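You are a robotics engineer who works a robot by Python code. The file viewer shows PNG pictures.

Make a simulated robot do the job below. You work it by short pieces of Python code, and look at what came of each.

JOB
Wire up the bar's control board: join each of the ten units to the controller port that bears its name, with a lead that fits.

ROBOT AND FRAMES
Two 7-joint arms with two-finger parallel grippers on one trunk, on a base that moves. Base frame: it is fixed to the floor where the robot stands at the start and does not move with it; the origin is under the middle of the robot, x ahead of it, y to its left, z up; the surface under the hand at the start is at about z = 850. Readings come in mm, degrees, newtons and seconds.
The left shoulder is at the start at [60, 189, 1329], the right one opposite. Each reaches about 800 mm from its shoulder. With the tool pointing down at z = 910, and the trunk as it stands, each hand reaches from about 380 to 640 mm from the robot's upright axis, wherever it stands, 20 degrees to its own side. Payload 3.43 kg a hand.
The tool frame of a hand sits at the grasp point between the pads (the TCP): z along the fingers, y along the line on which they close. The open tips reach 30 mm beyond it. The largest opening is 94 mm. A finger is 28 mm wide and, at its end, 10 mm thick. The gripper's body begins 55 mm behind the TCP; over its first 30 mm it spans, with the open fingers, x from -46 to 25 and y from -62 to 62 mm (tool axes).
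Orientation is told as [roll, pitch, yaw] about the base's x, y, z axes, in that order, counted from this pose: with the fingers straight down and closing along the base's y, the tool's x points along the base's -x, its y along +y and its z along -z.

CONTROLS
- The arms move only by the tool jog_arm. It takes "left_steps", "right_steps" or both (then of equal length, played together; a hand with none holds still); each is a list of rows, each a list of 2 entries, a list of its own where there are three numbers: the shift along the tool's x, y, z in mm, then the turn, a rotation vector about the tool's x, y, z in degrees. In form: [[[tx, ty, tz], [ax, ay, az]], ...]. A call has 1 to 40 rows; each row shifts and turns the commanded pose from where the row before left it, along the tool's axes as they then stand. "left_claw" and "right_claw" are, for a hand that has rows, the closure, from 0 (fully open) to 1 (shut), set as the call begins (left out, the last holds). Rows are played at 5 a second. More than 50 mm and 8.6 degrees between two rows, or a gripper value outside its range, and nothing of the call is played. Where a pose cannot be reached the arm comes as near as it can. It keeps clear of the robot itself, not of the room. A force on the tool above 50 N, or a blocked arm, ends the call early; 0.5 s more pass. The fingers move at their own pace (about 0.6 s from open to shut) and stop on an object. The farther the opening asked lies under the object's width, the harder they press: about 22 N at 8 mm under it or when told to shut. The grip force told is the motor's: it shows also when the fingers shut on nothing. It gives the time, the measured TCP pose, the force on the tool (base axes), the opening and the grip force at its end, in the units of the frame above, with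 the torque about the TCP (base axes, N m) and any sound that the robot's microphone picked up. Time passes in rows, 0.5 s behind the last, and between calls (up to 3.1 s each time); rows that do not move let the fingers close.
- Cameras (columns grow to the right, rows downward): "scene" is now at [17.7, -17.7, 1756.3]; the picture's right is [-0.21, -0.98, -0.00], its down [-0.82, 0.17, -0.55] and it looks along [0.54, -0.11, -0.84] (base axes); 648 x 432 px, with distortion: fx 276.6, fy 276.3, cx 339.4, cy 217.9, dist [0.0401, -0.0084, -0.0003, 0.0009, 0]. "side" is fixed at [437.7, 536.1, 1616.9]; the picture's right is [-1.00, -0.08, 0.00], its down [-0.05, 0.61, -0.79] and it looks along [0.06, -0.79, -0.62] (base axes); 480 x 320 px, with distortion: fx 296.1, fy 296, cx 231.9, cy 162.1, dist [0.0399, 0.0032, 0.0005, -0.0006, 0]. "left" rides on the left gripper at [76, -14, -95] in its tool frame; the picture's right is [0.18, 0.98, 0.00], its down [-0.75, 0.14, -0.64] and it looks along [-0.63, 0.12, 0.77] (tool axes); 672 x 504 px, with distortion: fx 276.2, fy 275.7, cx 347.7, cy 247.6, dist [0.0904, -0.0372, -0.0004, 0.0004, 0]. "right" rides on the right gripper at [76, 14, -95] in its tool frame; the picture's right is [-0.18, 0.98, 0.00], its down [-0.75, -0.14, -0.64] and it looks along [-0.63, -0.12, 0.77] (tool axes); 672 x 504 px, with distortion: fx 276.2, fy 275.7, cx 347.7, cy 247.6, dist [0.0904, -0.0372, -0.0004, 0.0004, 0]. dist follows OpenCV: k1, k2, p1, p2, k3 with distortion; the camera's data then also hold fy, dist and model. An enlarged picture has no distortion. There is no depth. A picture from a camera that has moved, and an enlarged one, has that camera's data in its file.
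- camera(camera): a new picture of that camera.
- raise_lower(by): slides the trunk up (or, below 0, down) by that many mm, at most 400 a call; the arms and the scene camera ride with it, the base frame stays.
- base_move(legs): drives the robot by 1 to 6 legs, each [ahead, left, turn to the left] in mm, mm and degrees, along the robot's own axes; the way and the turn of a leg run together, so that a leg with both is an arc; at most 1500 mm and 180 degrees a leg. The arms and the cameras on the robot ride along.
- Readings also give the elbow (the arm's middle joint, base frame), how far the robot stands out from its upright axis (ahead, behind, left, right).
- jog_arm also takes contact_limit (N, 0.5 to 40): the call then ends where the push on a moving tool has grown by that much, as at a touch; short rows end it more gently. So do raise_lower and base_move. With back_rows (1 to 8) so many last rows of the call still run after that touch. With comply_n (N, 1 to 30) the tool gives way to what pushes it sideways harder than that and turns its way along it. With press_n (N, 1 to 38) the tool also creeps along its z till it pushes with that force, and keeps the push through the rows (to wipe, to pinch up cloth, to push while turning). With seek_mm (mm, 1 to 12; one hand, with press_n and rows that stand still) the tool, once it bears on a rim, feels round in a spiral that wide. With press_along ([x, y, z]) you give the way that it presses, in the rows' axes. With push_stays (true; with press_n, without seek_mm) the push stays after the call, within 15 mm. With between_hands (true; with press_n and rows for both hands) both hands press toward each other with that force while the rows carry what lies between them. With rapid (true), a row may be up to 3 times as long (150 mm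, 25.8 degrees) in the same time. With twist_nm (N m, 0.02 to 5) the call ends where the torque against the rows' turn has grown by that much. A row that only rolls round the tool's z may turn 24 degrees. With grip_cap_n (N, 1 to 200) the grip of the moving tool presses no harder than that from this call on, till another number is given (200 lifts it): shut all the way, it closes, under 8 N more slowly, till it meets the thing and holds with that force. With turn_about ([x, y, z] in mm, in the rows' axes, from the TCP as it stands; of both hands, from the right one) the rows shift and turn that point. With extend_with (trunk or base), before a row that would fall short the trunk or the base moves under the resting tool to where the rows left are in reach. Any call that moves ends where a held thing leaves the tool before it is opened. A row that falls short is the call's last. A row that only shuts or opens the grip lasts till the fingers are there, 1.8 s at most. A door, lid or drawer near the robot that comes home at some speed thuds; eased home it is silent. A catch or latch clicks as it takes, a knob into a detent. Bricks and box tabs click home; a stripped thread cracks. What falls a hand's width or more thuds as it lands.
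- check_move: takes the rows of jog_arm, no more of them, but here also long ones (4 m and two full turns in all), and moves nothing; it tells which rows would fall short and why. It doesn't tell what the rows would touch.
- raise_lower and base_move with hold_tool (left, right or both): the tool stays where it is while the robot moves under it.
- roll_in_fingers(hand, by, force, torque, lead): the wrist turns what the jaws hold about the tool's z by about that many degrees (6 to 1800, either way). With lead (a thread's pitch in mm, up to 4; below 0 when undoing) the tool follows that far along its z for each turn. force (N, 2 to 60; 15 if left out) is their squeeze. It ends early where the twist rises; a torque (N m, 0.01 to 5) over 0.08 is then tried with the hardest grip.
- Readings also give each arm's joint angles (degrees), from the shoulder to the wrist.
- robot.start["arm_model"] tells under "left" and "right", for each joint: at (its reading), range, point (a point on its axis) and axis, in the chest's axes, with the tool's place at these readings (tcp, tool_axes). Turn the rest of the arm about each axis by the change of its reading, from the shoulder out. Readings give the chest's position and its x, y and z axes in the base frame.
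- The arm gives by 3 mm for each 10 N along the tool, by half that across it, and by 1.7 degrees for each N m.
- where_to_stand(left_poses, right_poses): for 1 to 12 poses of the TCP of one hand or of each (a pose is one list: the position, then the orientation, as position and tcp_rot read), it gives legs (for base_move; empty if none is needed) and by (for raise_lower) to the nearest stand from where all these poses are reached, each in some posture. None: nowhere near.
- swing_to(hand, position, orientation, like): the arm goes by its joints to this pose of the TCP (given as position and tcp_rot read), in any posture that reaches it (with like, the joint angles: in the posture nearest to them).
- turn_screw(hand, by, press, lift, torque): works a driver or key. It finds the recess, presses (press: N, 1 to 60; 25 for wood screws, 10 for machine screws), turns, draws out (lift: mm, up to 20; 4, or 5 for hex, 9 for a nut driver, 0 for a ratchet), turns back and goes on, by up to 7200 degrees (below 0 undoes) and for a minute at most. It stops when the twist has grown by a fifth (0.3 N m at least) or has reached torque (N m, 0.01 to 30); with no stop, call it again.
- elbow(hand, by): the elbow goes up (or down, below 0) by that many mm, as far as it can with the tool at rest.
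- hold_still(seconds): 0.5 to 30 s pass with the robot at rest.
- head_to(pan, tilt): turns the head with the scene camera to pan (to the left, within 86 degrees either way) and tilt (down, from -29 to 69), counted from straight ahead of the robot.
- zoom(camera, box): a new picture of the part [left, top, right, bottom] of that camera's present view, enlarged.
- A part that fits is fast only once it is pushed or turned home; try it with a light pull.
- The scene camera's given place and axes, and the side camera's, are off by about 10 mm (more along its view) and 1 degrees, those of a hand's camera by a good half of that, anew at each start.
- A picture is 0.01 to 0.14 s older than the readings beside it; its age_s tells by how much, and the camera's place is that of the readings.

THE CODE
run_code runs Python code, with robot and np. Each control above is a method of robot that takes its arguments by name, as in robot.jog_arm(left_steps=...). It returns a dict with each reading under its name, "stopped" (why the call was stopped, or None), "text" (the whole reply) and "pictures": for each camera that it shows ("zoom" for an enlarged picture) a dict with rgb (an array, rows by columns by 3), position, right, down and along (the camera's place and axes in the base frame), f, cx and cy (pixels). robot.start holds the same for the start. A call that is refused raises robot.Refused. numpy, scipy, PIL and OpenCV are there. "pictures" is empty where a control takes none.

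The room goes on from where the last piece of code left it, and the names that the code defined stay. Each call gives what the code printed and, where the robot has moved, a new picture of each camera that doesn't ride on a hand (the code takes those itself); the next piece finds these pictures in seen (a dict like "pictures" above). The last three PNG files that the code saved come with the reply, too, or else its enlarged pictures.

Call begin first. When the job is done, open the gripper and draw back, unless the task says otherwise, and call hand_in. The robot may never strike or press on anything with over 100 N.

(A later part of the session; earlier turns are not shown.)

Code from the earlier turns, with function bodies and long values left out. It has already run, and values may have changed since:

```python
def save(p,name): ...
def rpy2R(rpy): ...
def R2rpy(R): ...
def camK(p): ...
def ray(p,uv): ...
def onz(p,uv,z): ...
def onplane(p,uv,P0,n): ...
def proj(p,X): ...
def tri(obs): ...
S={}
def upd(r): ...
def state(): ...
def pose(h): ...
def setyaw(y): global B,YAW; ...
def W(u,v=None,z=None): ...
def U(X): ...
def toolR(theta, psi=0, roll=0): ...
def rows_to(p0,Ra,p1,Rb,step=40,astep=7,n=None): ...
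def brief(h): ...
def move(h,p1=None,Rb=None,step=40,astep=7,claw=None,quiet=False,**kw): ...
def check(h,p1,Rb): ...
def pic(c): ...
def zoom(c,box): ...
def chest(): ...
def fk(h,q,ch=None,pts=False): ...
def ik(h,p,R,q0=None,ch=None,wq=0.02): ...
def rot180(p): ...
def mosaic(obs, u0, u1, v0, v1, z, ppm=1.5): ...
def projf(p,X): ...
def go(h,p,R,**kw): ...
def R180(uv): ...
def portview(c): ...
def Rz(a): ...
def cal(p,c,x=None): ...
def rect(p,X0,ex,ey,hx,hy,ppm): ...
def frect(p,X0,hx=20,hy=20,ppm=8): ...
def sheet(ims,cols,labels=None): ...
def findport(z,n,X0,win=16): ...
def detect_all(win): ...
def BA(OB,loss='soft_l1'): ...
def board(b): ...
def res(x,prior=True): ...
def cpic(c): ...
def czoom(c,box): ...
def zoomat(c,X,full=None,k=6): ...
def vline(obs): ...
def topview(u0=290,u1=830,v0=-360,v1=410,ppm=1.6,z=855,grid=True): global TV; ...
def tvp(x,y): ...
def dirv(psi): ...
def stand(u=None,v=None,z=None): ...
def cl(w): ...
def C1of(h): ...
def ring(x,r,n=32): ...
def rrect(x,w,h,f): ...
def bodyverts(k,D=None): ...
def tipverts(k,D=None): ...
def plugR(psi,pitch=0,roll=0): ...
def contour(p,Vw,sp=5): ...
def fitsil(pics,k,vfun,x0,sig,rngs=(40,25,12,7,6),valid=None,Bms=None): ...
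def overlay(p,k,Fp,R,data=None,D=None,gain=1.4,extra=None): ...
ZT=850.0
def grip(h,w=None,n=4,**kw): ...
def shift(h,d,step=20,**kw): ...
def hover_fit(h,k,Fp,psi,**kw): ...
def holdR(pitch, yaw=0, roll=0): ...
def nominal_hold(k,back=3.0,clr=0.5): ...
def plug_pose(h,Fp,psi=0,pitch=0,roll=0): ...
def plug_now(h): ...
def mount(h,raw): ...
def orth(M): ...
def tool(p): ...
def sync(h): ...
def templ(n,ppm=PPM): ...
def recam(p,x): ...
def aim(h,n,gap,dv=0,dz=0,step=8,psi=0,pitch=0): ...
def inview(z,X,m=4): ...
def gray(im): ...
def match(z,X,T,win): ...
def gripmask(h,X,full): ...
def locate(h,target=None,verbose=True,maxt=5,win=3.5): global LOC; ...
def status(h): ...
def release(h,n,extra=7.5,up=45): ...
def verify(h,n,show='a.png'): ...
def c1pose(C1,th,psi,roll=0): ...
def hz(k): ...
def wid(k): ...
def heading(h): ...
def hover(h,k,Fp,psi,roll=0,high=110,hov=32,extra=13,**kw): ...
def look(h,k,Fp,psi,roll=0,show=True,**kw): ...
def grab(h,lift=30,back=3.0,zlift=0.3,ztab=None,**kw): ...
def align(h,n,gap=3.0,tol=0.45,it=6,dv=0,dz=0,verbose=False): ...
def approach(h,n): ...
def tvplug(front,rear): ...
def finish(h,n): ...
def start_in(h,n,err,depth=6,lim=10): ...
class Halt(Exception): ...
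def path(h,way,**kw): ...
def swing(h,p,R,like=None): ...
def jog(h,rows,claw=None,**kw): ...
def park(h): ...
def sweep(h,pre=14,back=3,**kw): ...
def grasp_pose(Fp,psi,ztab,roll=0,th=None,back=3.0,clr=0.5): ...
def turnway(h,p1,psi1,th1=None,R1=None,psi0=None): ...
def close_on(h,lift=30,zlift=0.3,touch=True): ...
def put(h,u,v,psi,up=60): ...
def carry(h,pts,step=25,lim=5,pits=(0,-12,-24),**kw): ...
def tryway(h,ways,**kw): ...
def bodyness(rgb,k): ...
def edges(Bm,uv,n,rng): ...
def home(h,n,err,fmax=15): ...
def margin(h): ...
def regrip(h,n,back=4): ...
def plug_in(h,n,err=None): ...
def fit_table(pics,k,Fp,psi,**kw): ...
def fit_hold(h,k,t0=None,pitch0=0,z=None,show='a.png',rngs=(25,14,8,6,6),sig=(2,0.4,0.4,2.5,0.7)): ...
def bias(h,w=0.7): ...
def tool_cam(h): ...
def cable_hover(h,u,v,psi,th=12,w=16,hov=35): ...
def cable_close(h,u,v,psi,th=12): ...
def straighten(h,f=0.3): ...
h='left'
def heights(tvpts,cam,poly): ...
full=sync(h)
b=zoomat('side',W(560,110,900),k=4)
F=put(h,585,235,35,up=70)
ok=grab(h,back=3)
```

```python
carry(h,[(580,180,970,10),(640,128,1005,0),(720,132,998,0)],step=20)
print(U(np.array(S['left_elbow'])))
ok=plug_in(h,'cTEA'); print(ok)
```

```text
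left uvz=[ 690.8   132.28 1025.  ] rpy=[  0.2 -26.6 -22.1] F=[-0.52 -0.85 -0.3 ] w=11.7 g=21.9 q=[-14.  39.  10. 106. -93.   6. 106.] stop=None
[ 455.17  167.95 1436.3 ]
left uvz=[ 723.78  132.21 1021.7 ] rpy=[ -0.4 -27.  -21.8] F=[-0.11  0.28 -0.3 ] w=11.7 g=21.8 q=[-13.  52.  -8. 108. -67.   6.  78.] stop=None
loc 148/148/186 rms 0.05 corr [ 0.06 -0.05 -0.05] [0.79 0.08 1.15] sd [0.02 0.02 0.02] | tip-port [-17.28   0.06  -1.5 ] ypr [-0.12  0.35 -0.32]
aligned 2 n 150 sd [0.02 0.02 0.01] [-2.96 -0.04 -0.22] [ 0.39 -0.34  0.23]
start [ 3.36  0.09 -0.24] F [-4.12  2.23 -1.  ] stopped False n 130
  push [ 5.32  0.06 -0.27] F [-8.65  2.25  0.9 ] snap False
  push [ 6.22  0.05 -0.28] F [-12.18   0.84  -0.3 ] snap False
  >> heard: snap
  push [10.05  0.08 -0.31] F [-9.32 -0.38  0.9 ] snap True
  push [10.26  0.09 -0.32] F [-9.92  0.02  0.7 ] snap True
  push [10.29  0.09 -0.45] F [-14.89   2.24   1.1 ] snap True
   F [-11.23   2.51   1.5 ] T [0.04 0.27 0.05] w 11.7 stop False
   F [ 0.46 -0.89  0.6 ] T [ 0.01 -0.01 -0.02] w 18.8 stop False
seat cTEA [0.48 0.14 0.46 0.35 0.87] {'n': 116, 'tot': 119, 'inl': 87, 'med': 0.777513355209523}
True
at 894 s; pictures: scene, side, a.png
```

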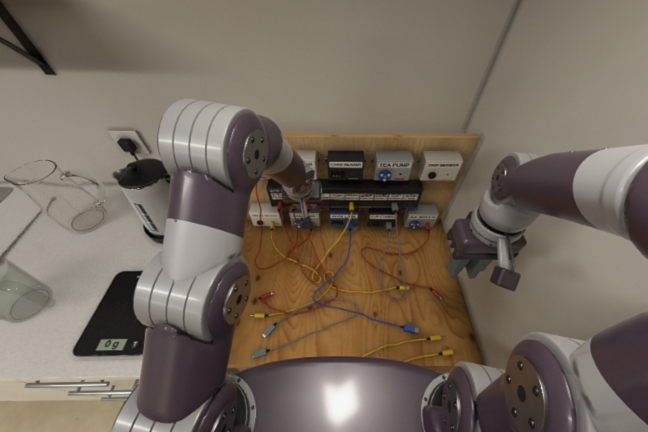

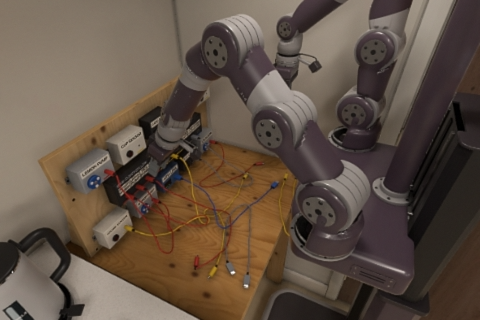

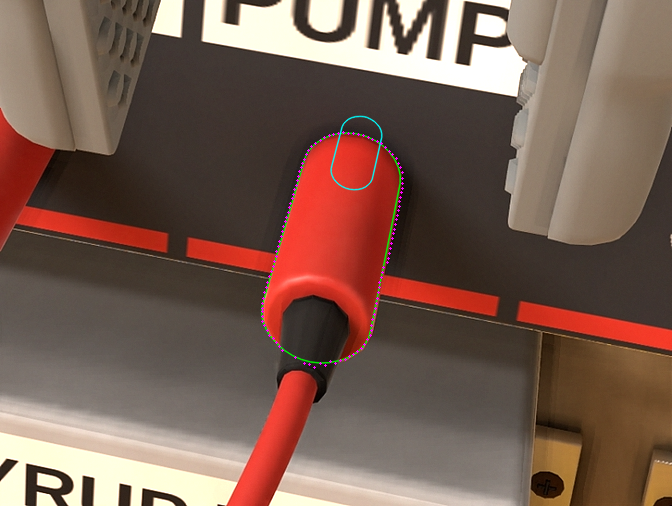

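```python
park('left'); stand(125,35,1240)
M=topview(330,830,-340,400,1.7); save(M,'b.png')
```

```text
left uvz=[ 590.43  129.36 1090.2 ] rpy=[  0.2 -26.4 -21.4] F=[ 0.07 -0.19  0.5 ] w=32.6 g=0.1 q=[-19.  15.  17. 124. -97.   9. 114.] stop=None
left uvz=[ 471.76  327.59 1205.3 ] rpy=[ -0.1   0.  -21.8] F=[ 0.8  -0.11  0.5 ] w=32.6 g=0.2 q=[ 22.   4.  -6. 131.   0.  51. -22.] stop=None
stand [124.29  37.14   0.  ] -21.8 chest z 1233.9
at 901 s; pictures: scene, side, b.png
```

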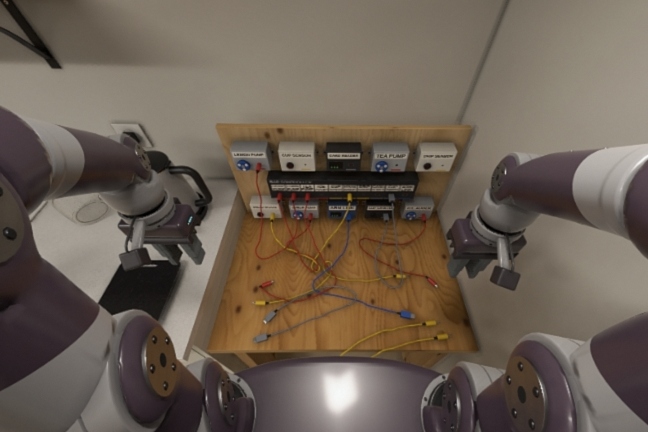

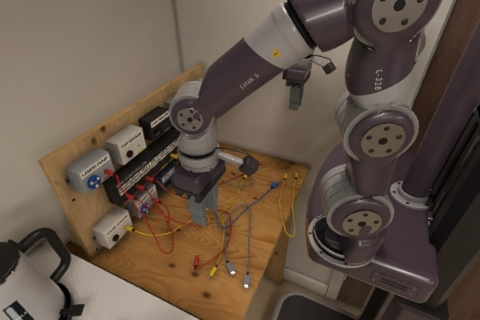

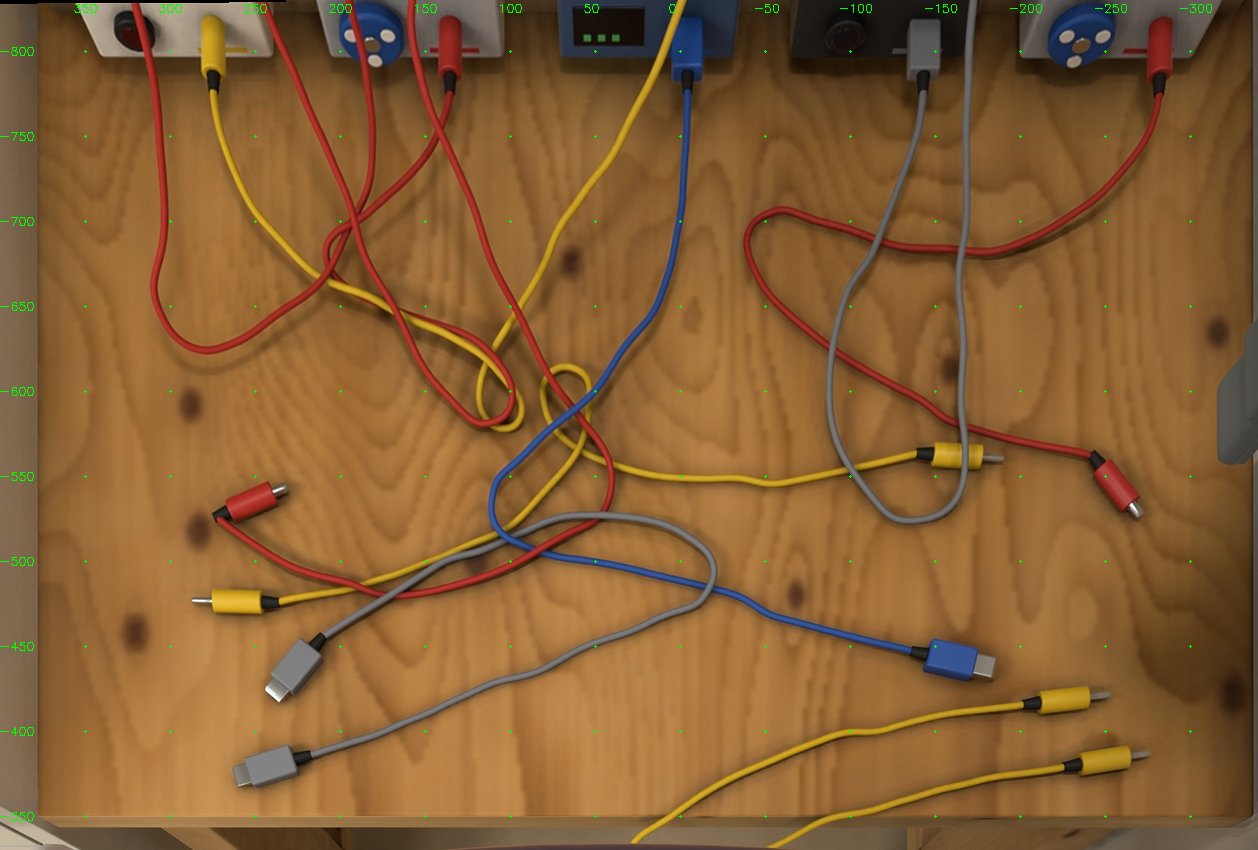

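```python
Fp,psi=tvplug((1131,503),(1103,467)); print(U(Fp),psi)
h='right'; TH=27
pg,Rg=grasp_pose(Fp,psi,ZT)
way=turnway(h,pg+[0,0,130],psi,R1=Rg)+[(pg+[0,0,32],Rg)]
p0,Ra=pose(h); rows=[]
for p,R in way: rows+=rows_to(p0,Ra,np.array(p,float),R,30,6); p0,Ra=p,R
print(len(rows),robot.check_move(right_steps=rows[:40])['text'][:600]); print(U(pose(h)[0]),S['right_joint angles'],U(np.array(S['right_elbow'])))
```

```text
[ 534.12 -265.29  855.  ] -142.1250163489017
32 every row is in reach
[ 410.47 -196.07 1202.8 ] [10.6, -1.7, -8.5, 140.2, 0.3, 50.1, -10.9] [ 184.59 -156.51 1554.7 ]
at 901 s; pictures: scene, side
```

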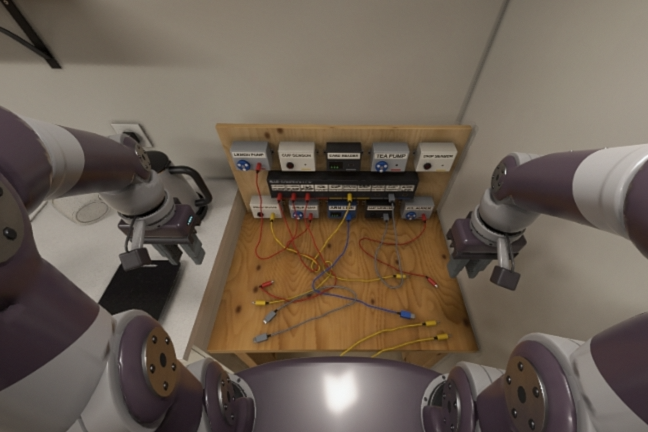

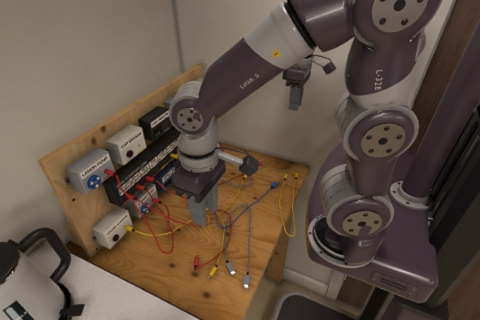

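```python
path(h,turnway(h,pg+W(-20,55,170),psi,R1=Rg),claw=cl(wid('red')+13))
print(U(np.array(S['right_elbow'])))
path(h,[(pg+[0,0,100],Rg),(pg+[0,0,36],Rg)],step=15,contact_limit=5)
print(look(h,'red',Fp,psi)); print(U(np.array(S['right_elbow'])))
```

```text
CHECK: right hand would fall short: row 28 (row 28: joint 6 at its end (1 is at the shoulder); short by 7.0 mm and 5.0 degrees; another posture of the arm reaches the last pose; with extend_with the robot looks for a place from which the rows are in reach)
Traceback (most recent call last):
  File "code125", line 1, in <module>
    path(h,turnway(h,pg+W(-20,55,170),psi,R1=Rg),claw=cl(wid('red')+13))
    ~~~~^^^^^^^^^^^^^^^^^^^^^^^^^^^^^^^^^^^^^^^^^^^^^^^^^^^^^^^^^^^^^^^^
  File "code62", line 6, in path
    if not _path(h,way,**kw): raise Halt('path failed')
                              ^^^^^^^^^^^^^^^^^^^^^^^^^
Halt: path failed
at 901 s; pictures: scene, side
```

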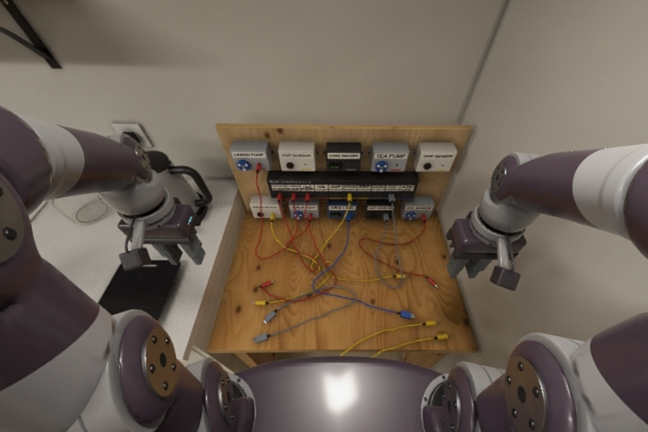

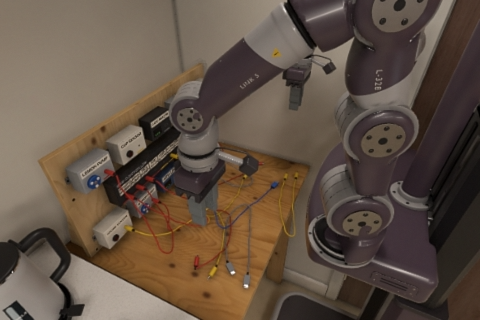

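```python
w1=turnway(h,pg+W(-20,50,150),psi,th1=15)
tryway(h,[w1+[(pg+[0,0,95],Rg)]],claw=cl(wid('red')+13))
print(U(np.array(S['right_elbow'])))
path(h,[(pg+[0,0,36],Rg)],step=15,contact_limit=5)
print(look(h,'red',Fp,psi)); print(U(np.array(S['right_elbow'])))
```

```text
right uvz=[ 559.4  -248.16  980.8 ] rpy=[   0.1  -27.2 -164.2] F=[-0.45 -1.04  0.3 ] w=25.9 g=0.0 q=[  4.  54.   4.  92. -22.  54. 155.] stop=None
[ 461.03 -177.61 1377.6 ]
right uvz=[ 556.02 -246.71  918.6 ] rpy=[  -0.3  -27.  -163.4] F=[ 0.91  0.15 -0.2 ] w=25.9 g=0.1 q=[  4.  62.   6.  87. -24.  48. 157.] stop=None
fit [ 531.99 -266.07    0.   -141.97   -1.5 ] {'n': 94, 'tot': 95, 'inl': 80, 'med': 0.5767106930311194}
(array([ 395.4 , -444.37,  856.38]), np.float64(-141.9716162106705))
[ 484.9 -179.7 1332.7]
at 910 s; pictures: scene, side, a.png
```

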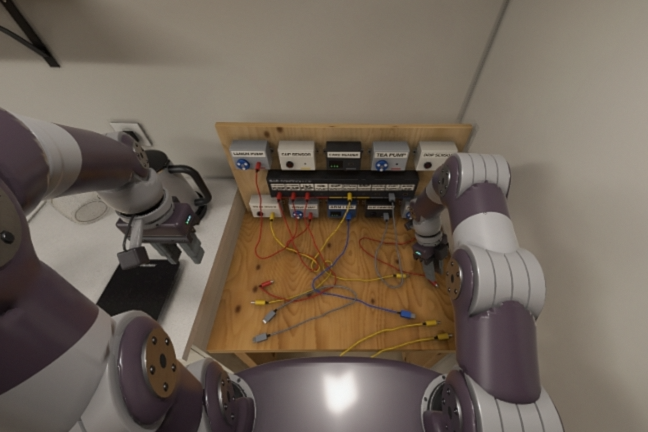

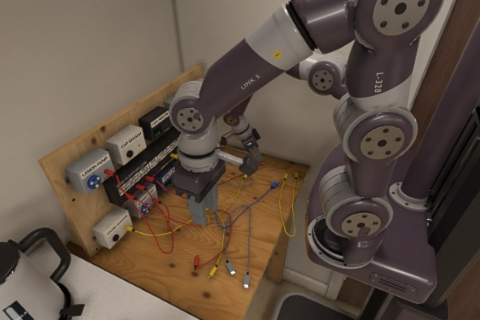

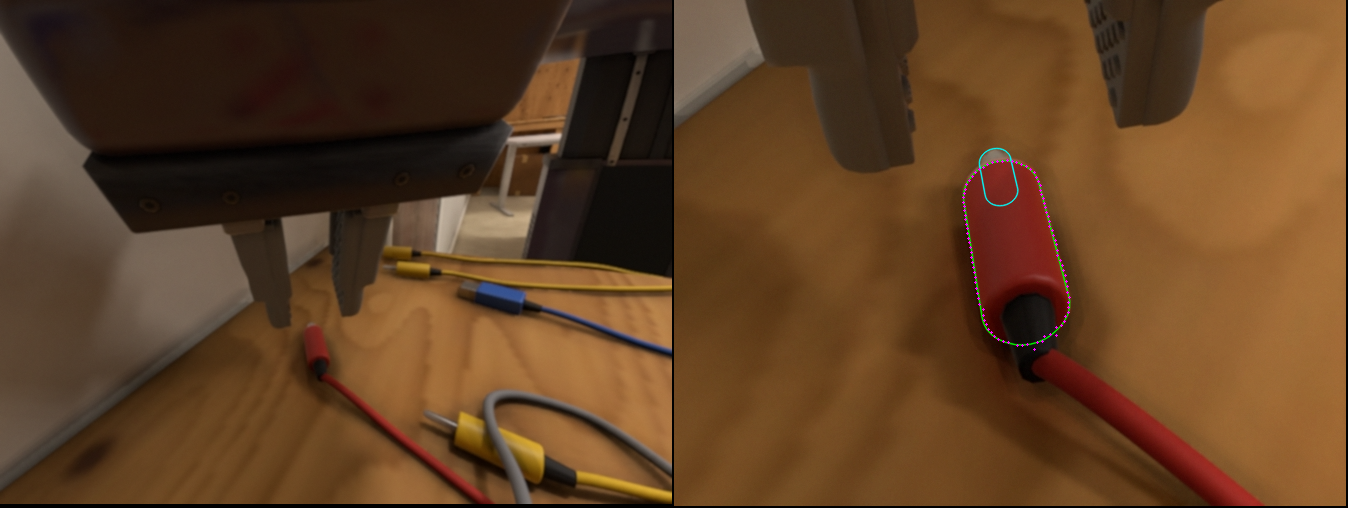

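```python
ok=grab(h,back=3); print(ok)
if ok: bias(h); straighten(h)
```

```text
fit [ 530.78 -265.96    0.03 -141.94   -0.44] {'n': 95, 'tot': 96, 'inl': 81, 'med': 0.4227264629923677}
  >> stopped in row 6 (right hand): touch
touch True [ 554.47 -247.12  849.68]
hold vs nominal (axial,lat,up) [0.69 1.12 0.69] pitch,yaw,roll [ 0.39  0.56 -0.  ] {'n': 139, 'tot': 141, 'inl': 104, 'med': 0.5144274778610289}
grip 11.7 21.5 [-0.37 -0.15  0.9 ]
hold vs nominal (axial,lat,up) [ 1.18 -0.31  0.95] pitch,yaw,roll [ 1.42  0.11 -0.  ] {'n': 44, 'tot': 141, 'inl': 29, 'med': 0.7178205499094312}
True
hold now [ 1.42 -0.33  0.81] margin 4.273344152835076
at 917 s; pictures: scene, side, a.png
```

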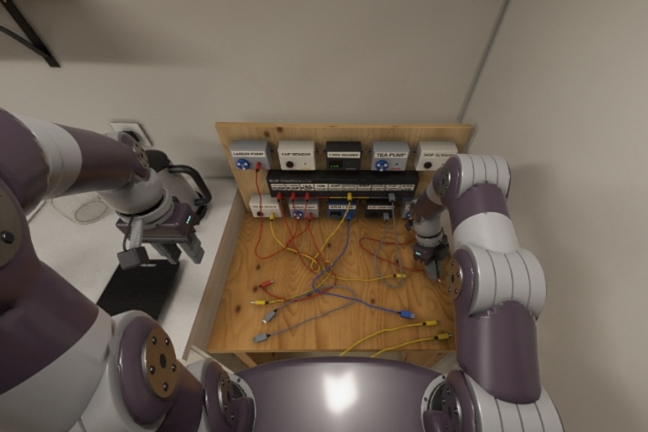

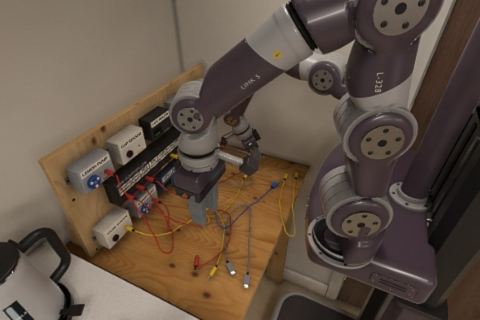

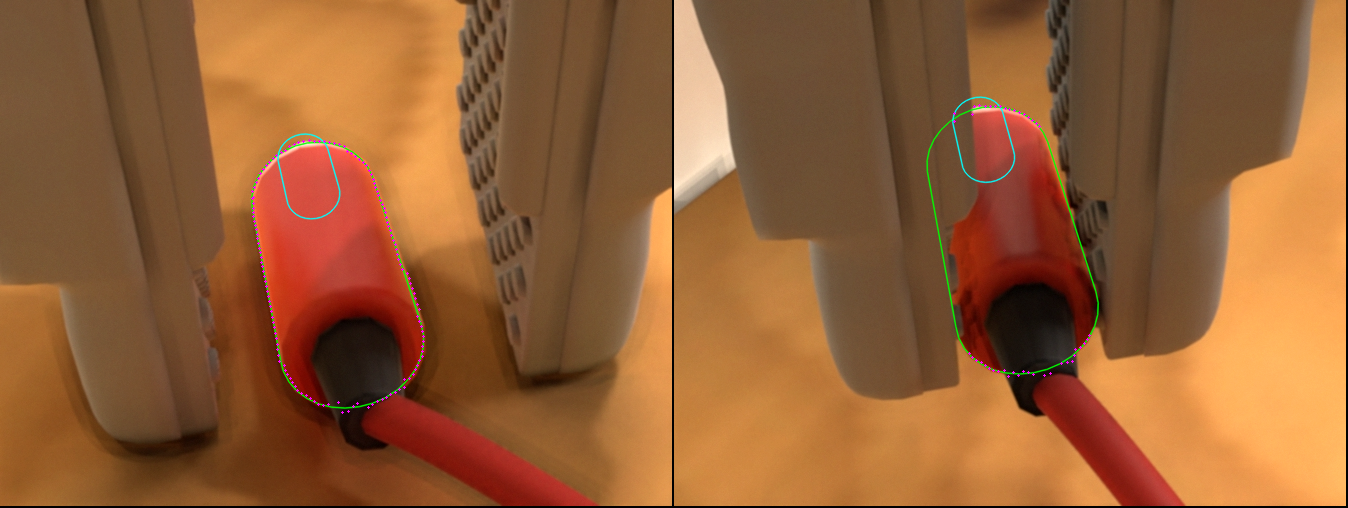

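```python
carry(h,[(480,-235,925,-130),(470,-160,945,-90),(500,-70,965,-45),(560,0,1000,0)],step=20)
full=sync(h); b=zoomat('scene',W(600,-80,900),k=3.5); save(sheet([rot180(full),b['rgb']],2),'a.png'); print(U(np.array(S['right_elbow'])))
```

```text
right uvz=[ 529.18    1.75 1028.  ] rpy=[ -0.4 -25.6 -21.6] F=[-0.37 -0.15 -0.8 ] w=11.7 g=22.3 q=[ -32.   19.   28.  116. -113.   15.  142.] stop=None
[ 346.77  -55.69 1463.9 ]
at 930 s; pictures: scene, side, a.png
```

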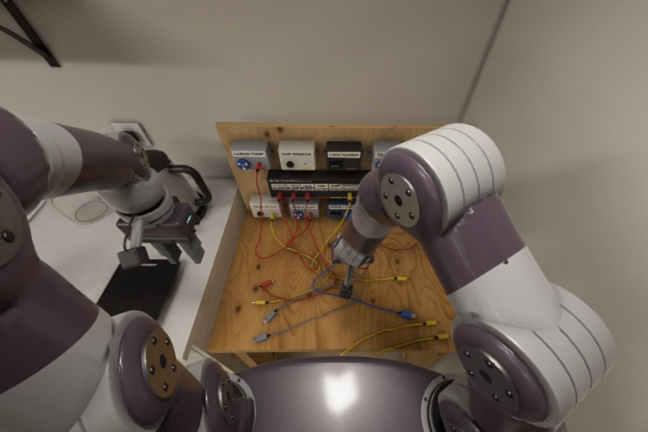

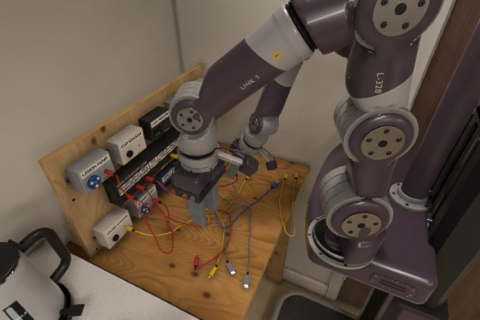

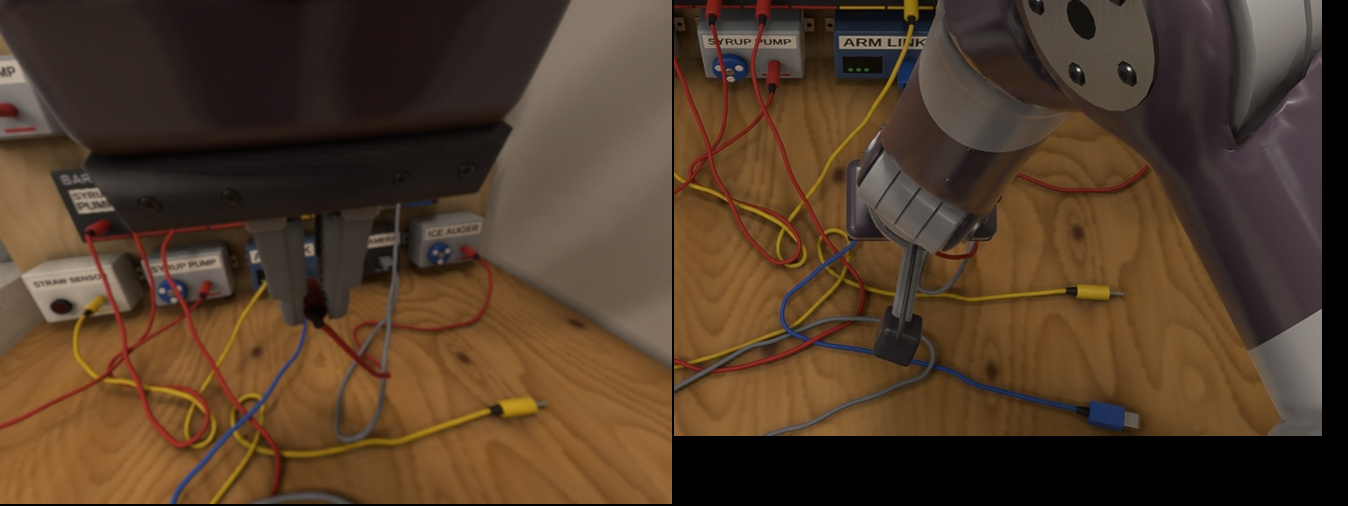

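```python
carry(h,[(540,70,1020,10)],step=10,lim=3)
full=sync(h); b=zoomat('side',W(620,-80,900),k=4); save(sheet([rot180(full),b['rgb']],2),'a.png'); print(U(S['right_force']))
```

```text
right uvz=[ 510.33   62.7  1044.7 ] rpy=[  0.3 -25.4 -12. ] F=[ 0.22 -0.02 -0.9 ] w=11.7 g=22.6 q=[ -40.   22.   20.  119. -103.   13.  132.] stop=None
[ 0.22 -0.02 -0.9 ]
at 934 s; pictures: scene, side, a.png
```

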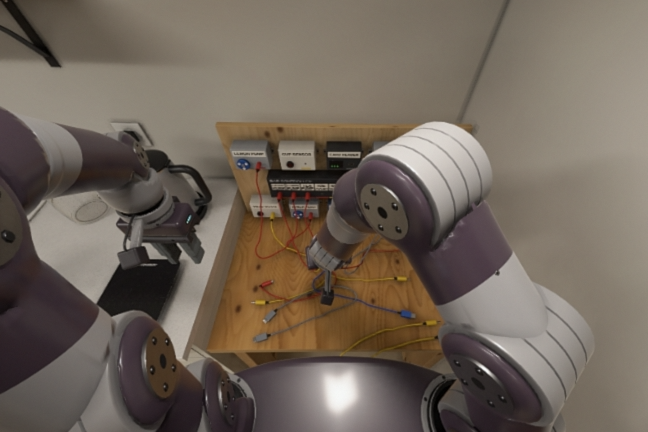

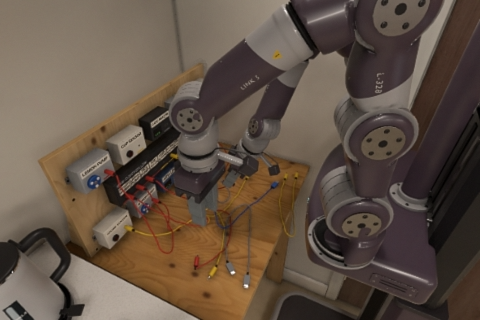

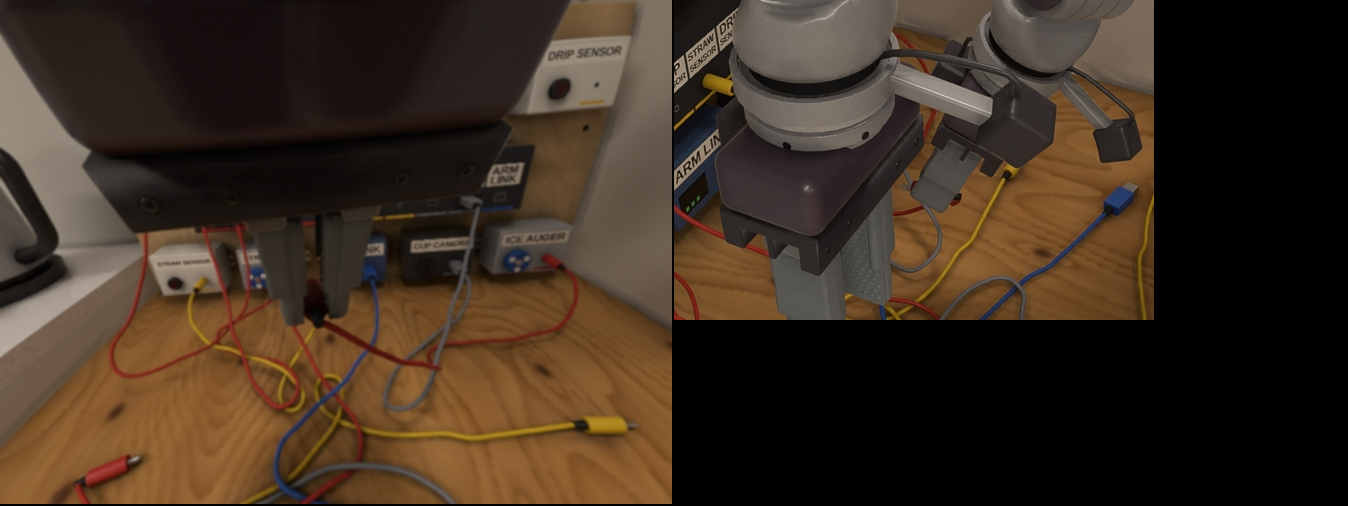

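```python
stand(170,45,1215)
carry(h,[(660,80,1008,0),(720,87,998,0)],step=20)
print(U(np.array(S['right_elbow'])))
ok=plug_in(h,'cICE'); print(ok)
```

```text
stand [168.27  42.42   0.  ] -21.9 chest z 1215.5
right uvz=[ 687.52   90.06 1027.7 ] rpy=[  0.3 -25.6 -22. ] F=[-0.11  0.82  0.2 ] w=11.7 g=21.8 q=[-33.  49.  -7. 103. -46.  19.  74.] stop=None
[ 442.58  -10.32 1415.7 ]
right uvz=[ 726.4    85.45 1021.  ] rpy=[  0.1 -25.6 -21.7] F=[-0.32 -0.02 -0.4 ] w=11.7 g=21.7 q=[-30.  55.  -9.  94. -36.  21.  61.] stop=None
loc 215/215/322 rms 0.07 corr [0.03 0.07 0.03] [ 1.17  0.42 -0.09] sd [0.02 0.01 0.01] | tip-port [-16.17  -1.64  -1.25] ypr [ 0.08 -0.05  0.18]
aligned 3 n 220 sd [0.02 0.01 0.01] [-3.    0.12  0.06] [ 0.09 -0.11 -0.39]
start [3.73 0.24 0.35] F [-4.27 -1.71  0.9 ] stopped False n 218
  push [6.03 0.19 0.31] F [-10.2   -0.62   1.5 ] snap False
  push [6.56 0.2  0.31] F [-10.86  -0.57   0.1 ] snap False
  >> heard: snap
  push [10.48  0.17  0.2 ] F [-8.89  0.43  2.5 ] snap True
  push [10.48  0.15  0.18] F [-10.71   1.75   0.2 ] snap True
  push [10.49  0.15  0.16] F [-15.82  -0.83   1.  ] snap True
   F [-7.47 -0.72  0.1 ] T [-0.03  0.15 -0.02] w 11.7 stop False
   F [-0.07 -0.89  0.2 ] T [ 0.01  0.03 -0.03] w 19.0 stop False
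seat cICE [ 1.    0.25  0.2   0.08 -0.02] {'n': 112, 'tot': 114, 'inl': 70, 'med': 1.0066798044593912}
True
at 961 s; pictures: scene, side, a.png
```

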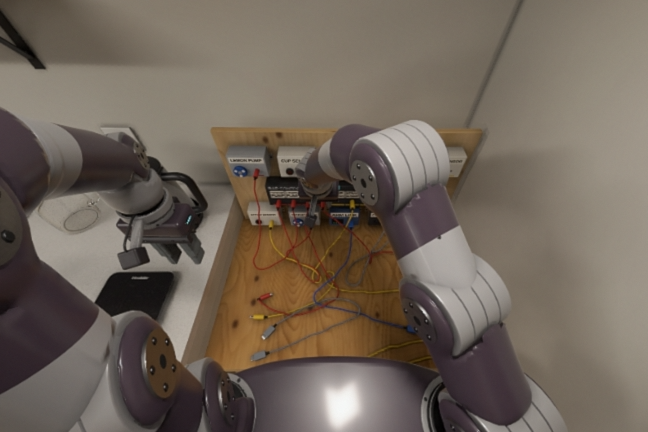

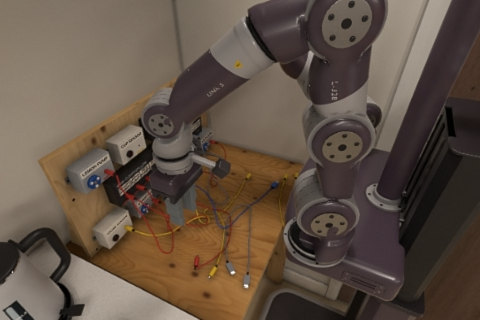

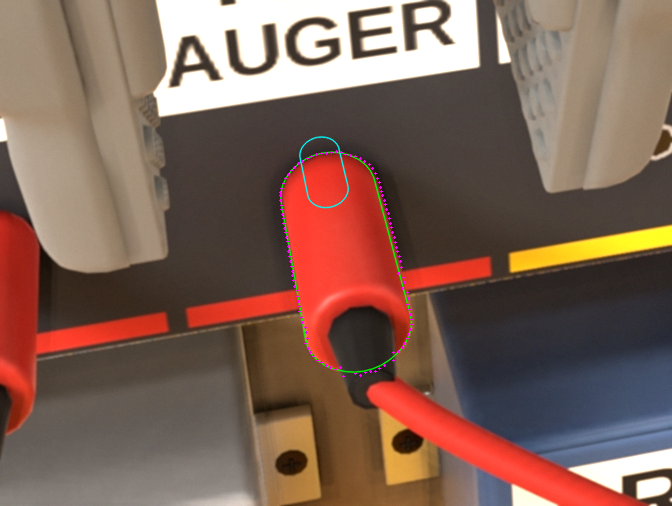

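```python
park('right'); stand(125,35,1240)
M=topview(330,830,-340,400,1.7); save(M,'b.png')
```

```text
right uvz=[ 589.55   58.48 1090.5 ] rpy=[ -0.3 -25.3 -21.6] F=[ 0.69  0.17 -0.6 ] w=33.0 g=0.0 q=[-37.  26.  -1. 123. -55.  19.  88.] stop=None
right uvz=[ 542.27  -60.43 1145.9 ] rpy=[  0.2  -0.2 -21.8] F=[-0.78 -0.2   0.3 ] w=33.0 g=0.0 q=[-16.  18.  -8. 126.   0.  45.  15.] stop=None
right uvz=[ 478.53 -213.37 1183.  ] rpy=[ -0.2   0.2 -21.7] F=[0.41 0.06 0.4 ] w=33.0 g=0.1 q=[ 15.   3.  -9. 135.  -0.  50. -14.] stop=None
stand [127.72  32.05   0.  ] -22.0 chest z 1238.5
at 969 s; pictures: scene, side, b.png
```

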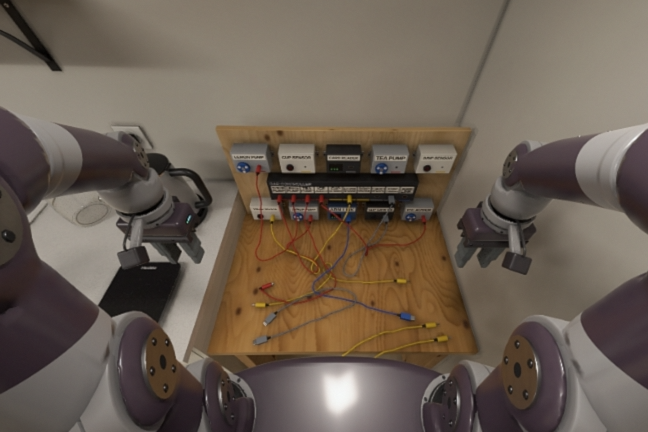

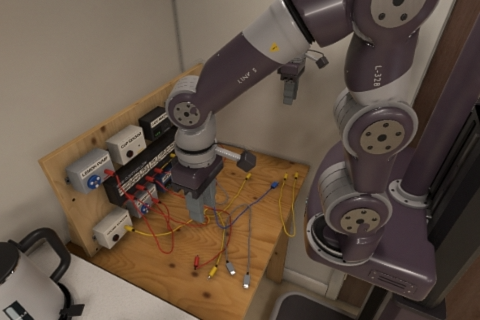

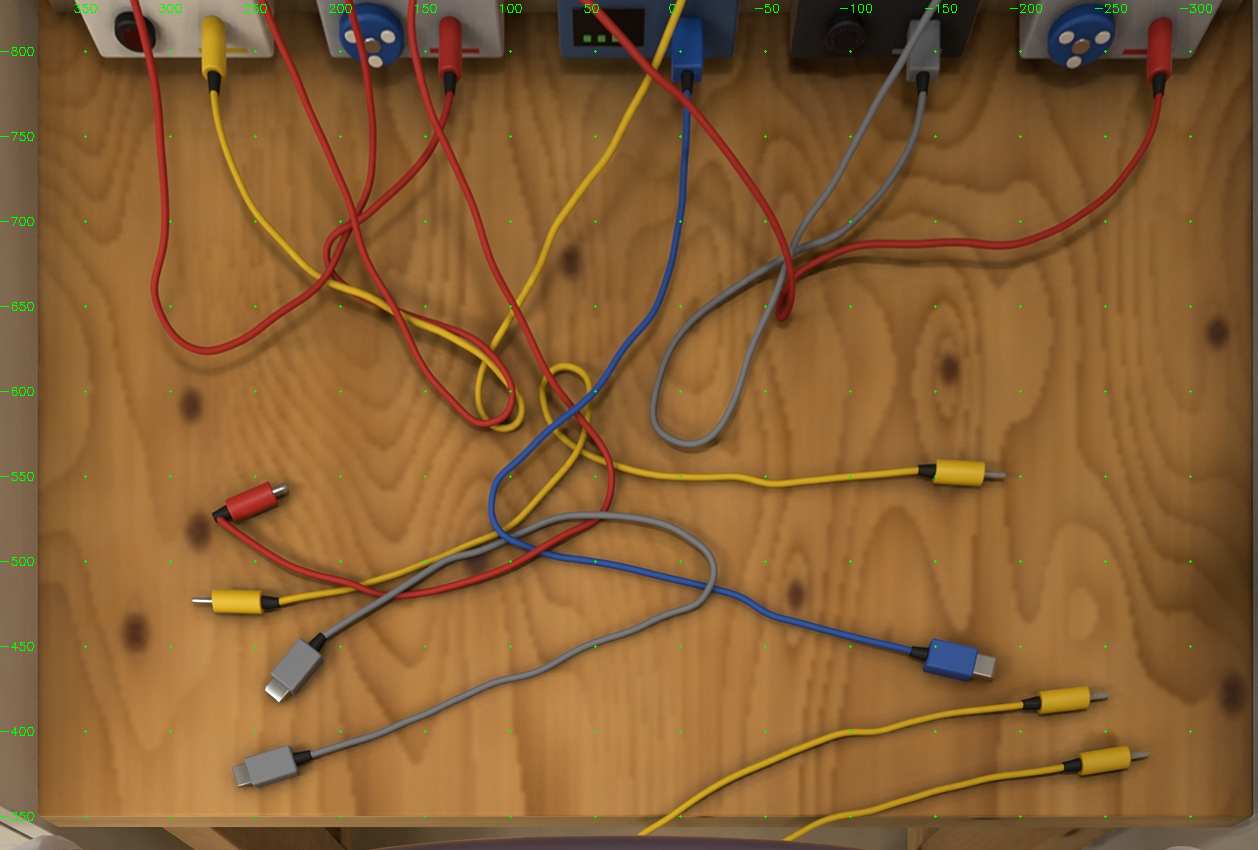

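```python
Fp,psi=tvplug((984,474),(936,471)); print(U(Fp),psi)
h='right'
print(hover(h,'yel',Fp,psi))
```

```text
[ 551.18 -178.82  855.  ] -93.57633437499734
right uvz=[ 552.94 -150.28  914.1 ] rpy=[   0.1  -27.1 -115.6] F=[-0.2 -0.3  0.6] w=25.8 g=0.0 q=[-15.  46.  31.  88. -49.  35. 154.] stop=None
fit [ 549.7  -176.41    0.18  -94.     -1.25] {'n': 95, 'tot': 97, 'inl': 76, 'med': 0.9833247225926108}
(array([ 445.1 , -367.67,  856.56]), np.float64(-94.00497588414085))
at 974 s; pictures: scene, side, a.png
```

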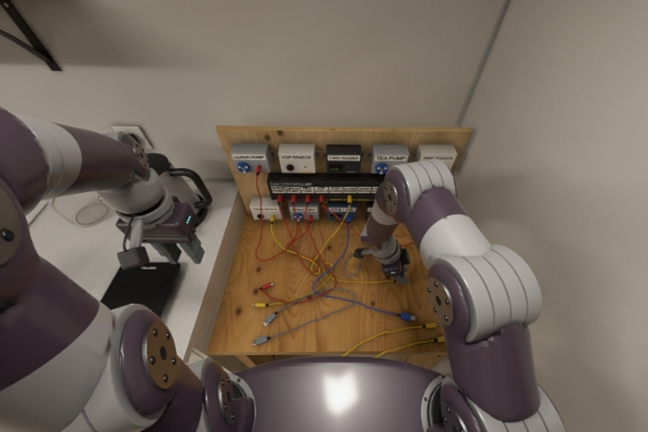

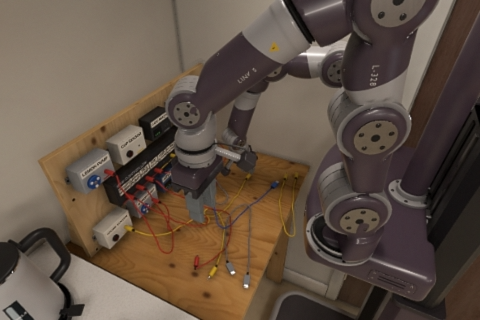

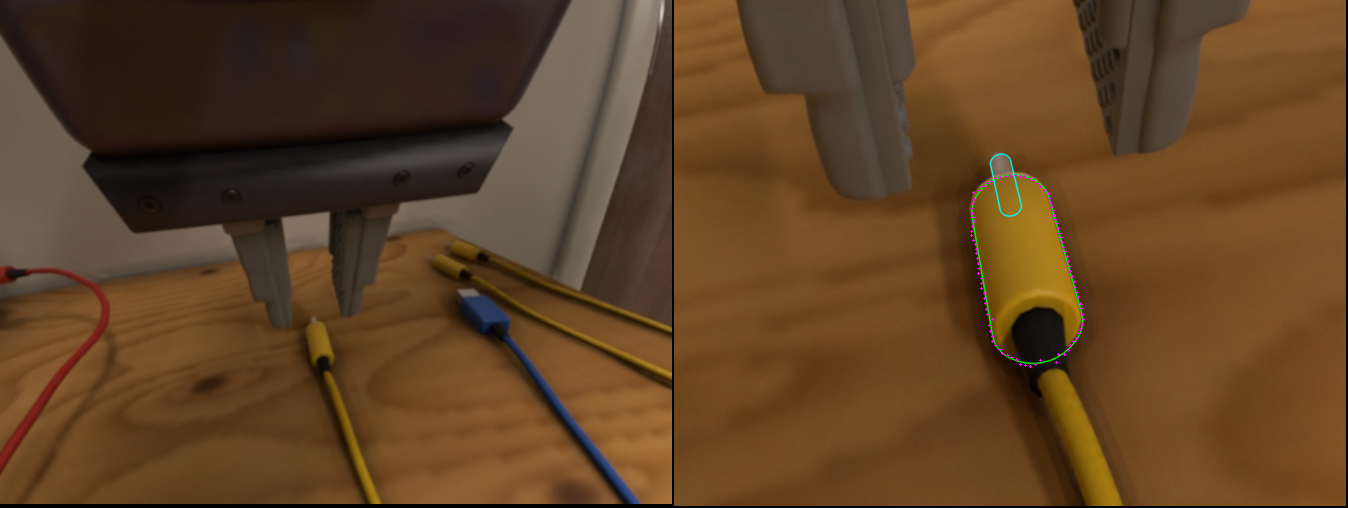

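```python
ok=grab(h,back=3); print(ok)
if ok: bias(h); straighten(h)
```

```text
fit [ 549.87 -177.42    0.23  -93.1    -0.49] {'n': 94, 'tot': 95, 'inl': 62, 'med': 1.0296673736711064}
  >> stopped in row 7 (right hand): touch
touch True [ 550.55 -148.53  849.77]
hold vs nominal (axial,lat,up) [0.55 0.88 1.06] pitch,yaw,roll [-1.31  0.   -0.  ] {'n': 139, 'tot': 139, 'inl': 100, 'med': 0.9769396525126378}
grip 11.9 22.0 [-0.67  0.06  0.5 ]
hold vs nominal (axial,lat,up) [ 1.01 -0.16  1.17] pitch,yaw,roll [-2.79 -0.01 -0.  ] {'n': 49, 'tot': 136, 'inl': 37, 'med': 0.3838356768848419}
True
hold now [ 1.54 -0.2   0.88] margin 4.822905949366667
at 981 s; pictures: scene, side, a.png
```

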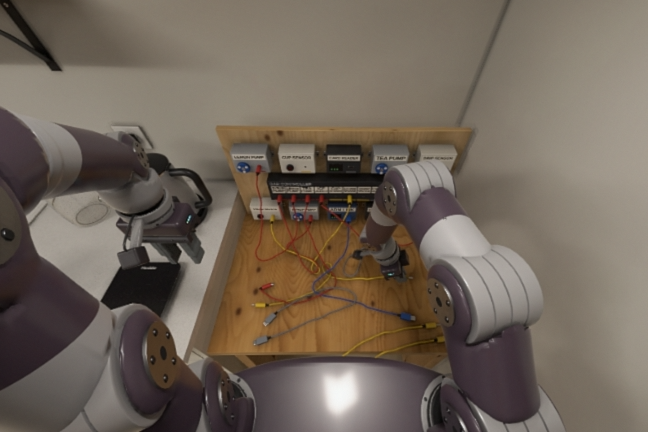

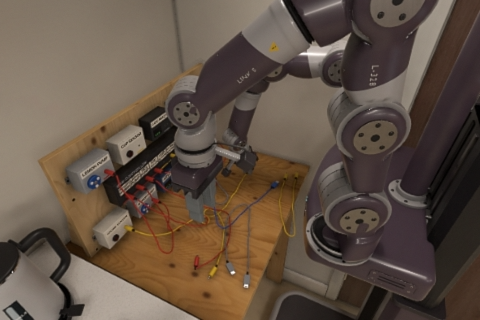

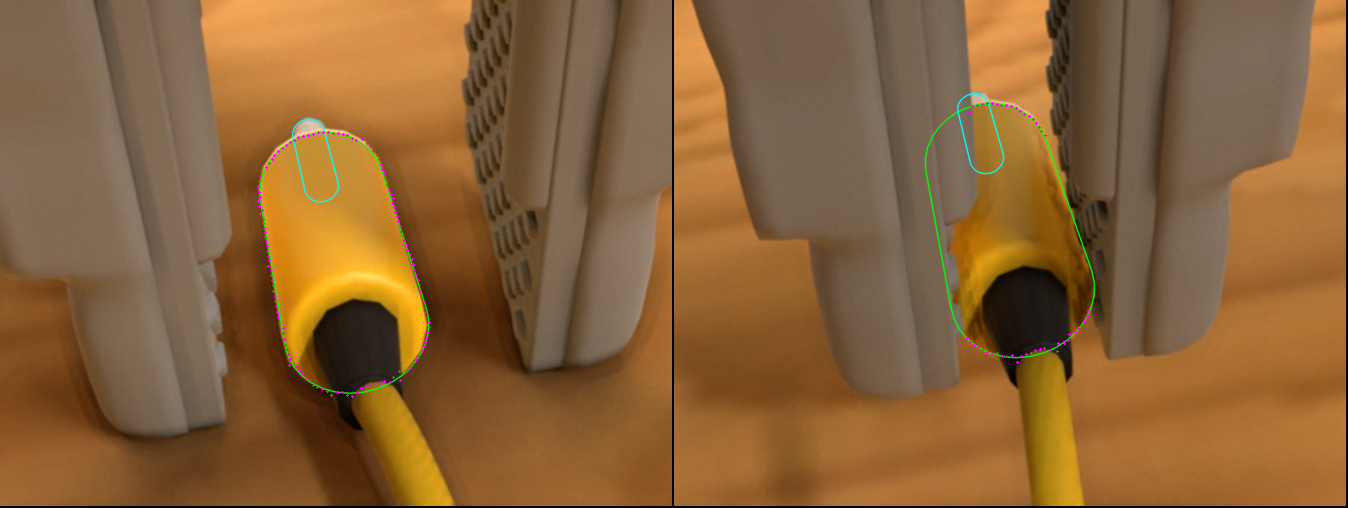

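```python
carry(h,[(560,-140,950,-60),(590,-40,1005,-10)],step=20)
stand(170,45,1215)
carry(h,[(665,35,1012,0),(718,42,999,0)],step=20)
ok=plug_in(h,'cCUPS'); print(ok)
```

```text
right uvz=[ 560.09  -33.61 1029.2 ] rpy=[ -0.2 -29.5 -31.8] F=[-0.3  0.2 -1.2] w=11.9 g=22.2 q=[ -27.   11.   46.  104. -105.   18.  139.] stop=None
stand [173.1   47.58   0.  ] -21.6 chest z 1215.4
right uvz=[ 688.47   42.63 1025.7 ] rpy=[  0.  -29.8 -21.7] F=[-0.17  1.23  0.4 ] w=11.9 g=22.3 q=[-27.  36.  14. 101. -79.  13. 103.] stop=None
right uvz=[ 715.6    39.68 1019.4 ] rpy=[ -0.1 -29.7 -21.7] F=[0.41 0.06 0.3 ] w=11.9 g=22.1 q=[-25.  43.   7.  98. -69.  13.  91.] stop=None
loc 232/232/309 rms 0.07 corr [-0.02  0.01 -0.09] [ 0.93 -0.36  1.27] sd [0.02 0.01 0.01] | tip-port [-20.54  -1.16  -0.68] ypr [-0.   -0.06  0.03]
aligned 1 n 222 sd [0.02 0.01 0.01] [-3.03  0.25  0.07] [ 0.01 -0.12  0.03]
start [5.35 0.27 0.3 ] F [-3.32 -0.04 -1.2 ] stopped False n 195
  push [7.03 0.25 0.3 ] F [-6.46  1.08 -2.9 ] snap False
  push [8.31 0.19 0.3 ] F [-9.32 -0.38  0.5 ] snap False
  >> heard: snap
  push [12.5   0.22  0.39] F [-10.88  -0.79  -0.2 ] snap True
  push [12.56  0.2   0.37] F [-13.87  -0.59   2.2 ] snap True
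   F [-8.8  -0.07  0.7 ] T [0.01 0.28 0.02] w 11.9 stop False
   F [0.35 1.   0.2 ] T [ 0.01  0.01 -0.01] w 19.7 stop False
seat cCUPS [0.24 0.36 0.49 0.05 2.59] {'n': 114, 'tot': 115, 'inl': 64, 'med': 0.98663893702697}
True
at 1015 s; pictures: scene, side, a.png
```

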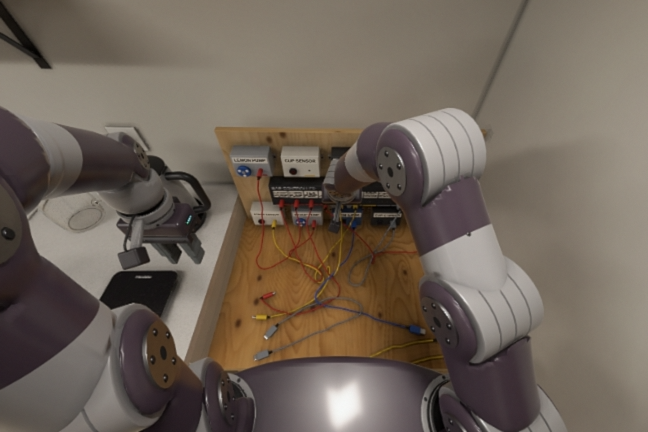

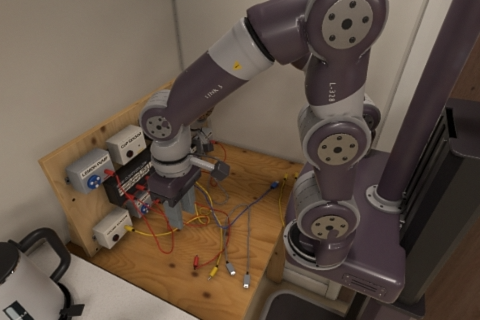

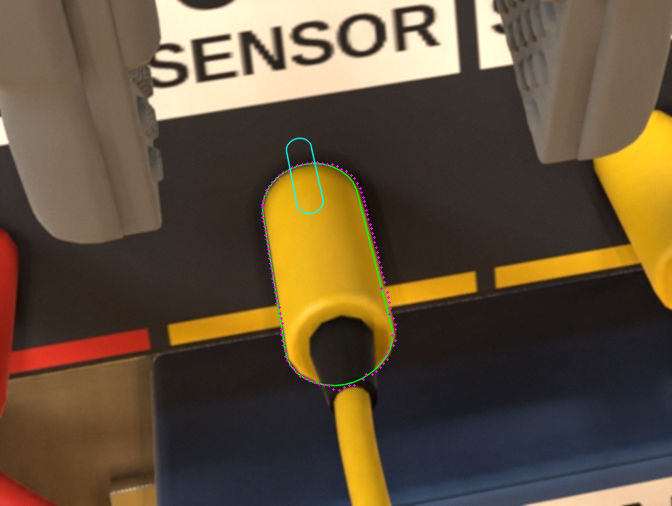

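```python
park('right'); stand(70,35,1240)
M=topview(290,830,-340,400,1.7); save(M,'b.png')
```

```text
right uvz=[ 588.46   40.71 1088.9 ] rpy=[ -0.2 -29.9 -21.7] F=[0.33 0.78 0.2 ] w=32.9 g=0.0 q=[-36.  14.  18. 119. -77.  18. 108.] stop=None
right uvz=[ 541.04  -60.6  1144.5 ] rpy=[  0.1  -0.4 -21.6] F=[-0.95  0.48 -0.7 ] w=32.9 g=0.1 q=[-14.  15.  -4. 124.   0.  44.  14.] stop=None
right uvz=[ 480.59 -215.02 1186.  ] rpy=[  0.2   0.1 -21.6] F=[-0.19  0.46 -0.3 ] w=32.9 g=0.0 q=[ 16.   2.  -5. 132.   0.  51. -17.] stop=None
stand [64.98 36.82  0.  ] -22.1 chest z 1239.5
at 1023 s; pictures: scene, side, b.png
```

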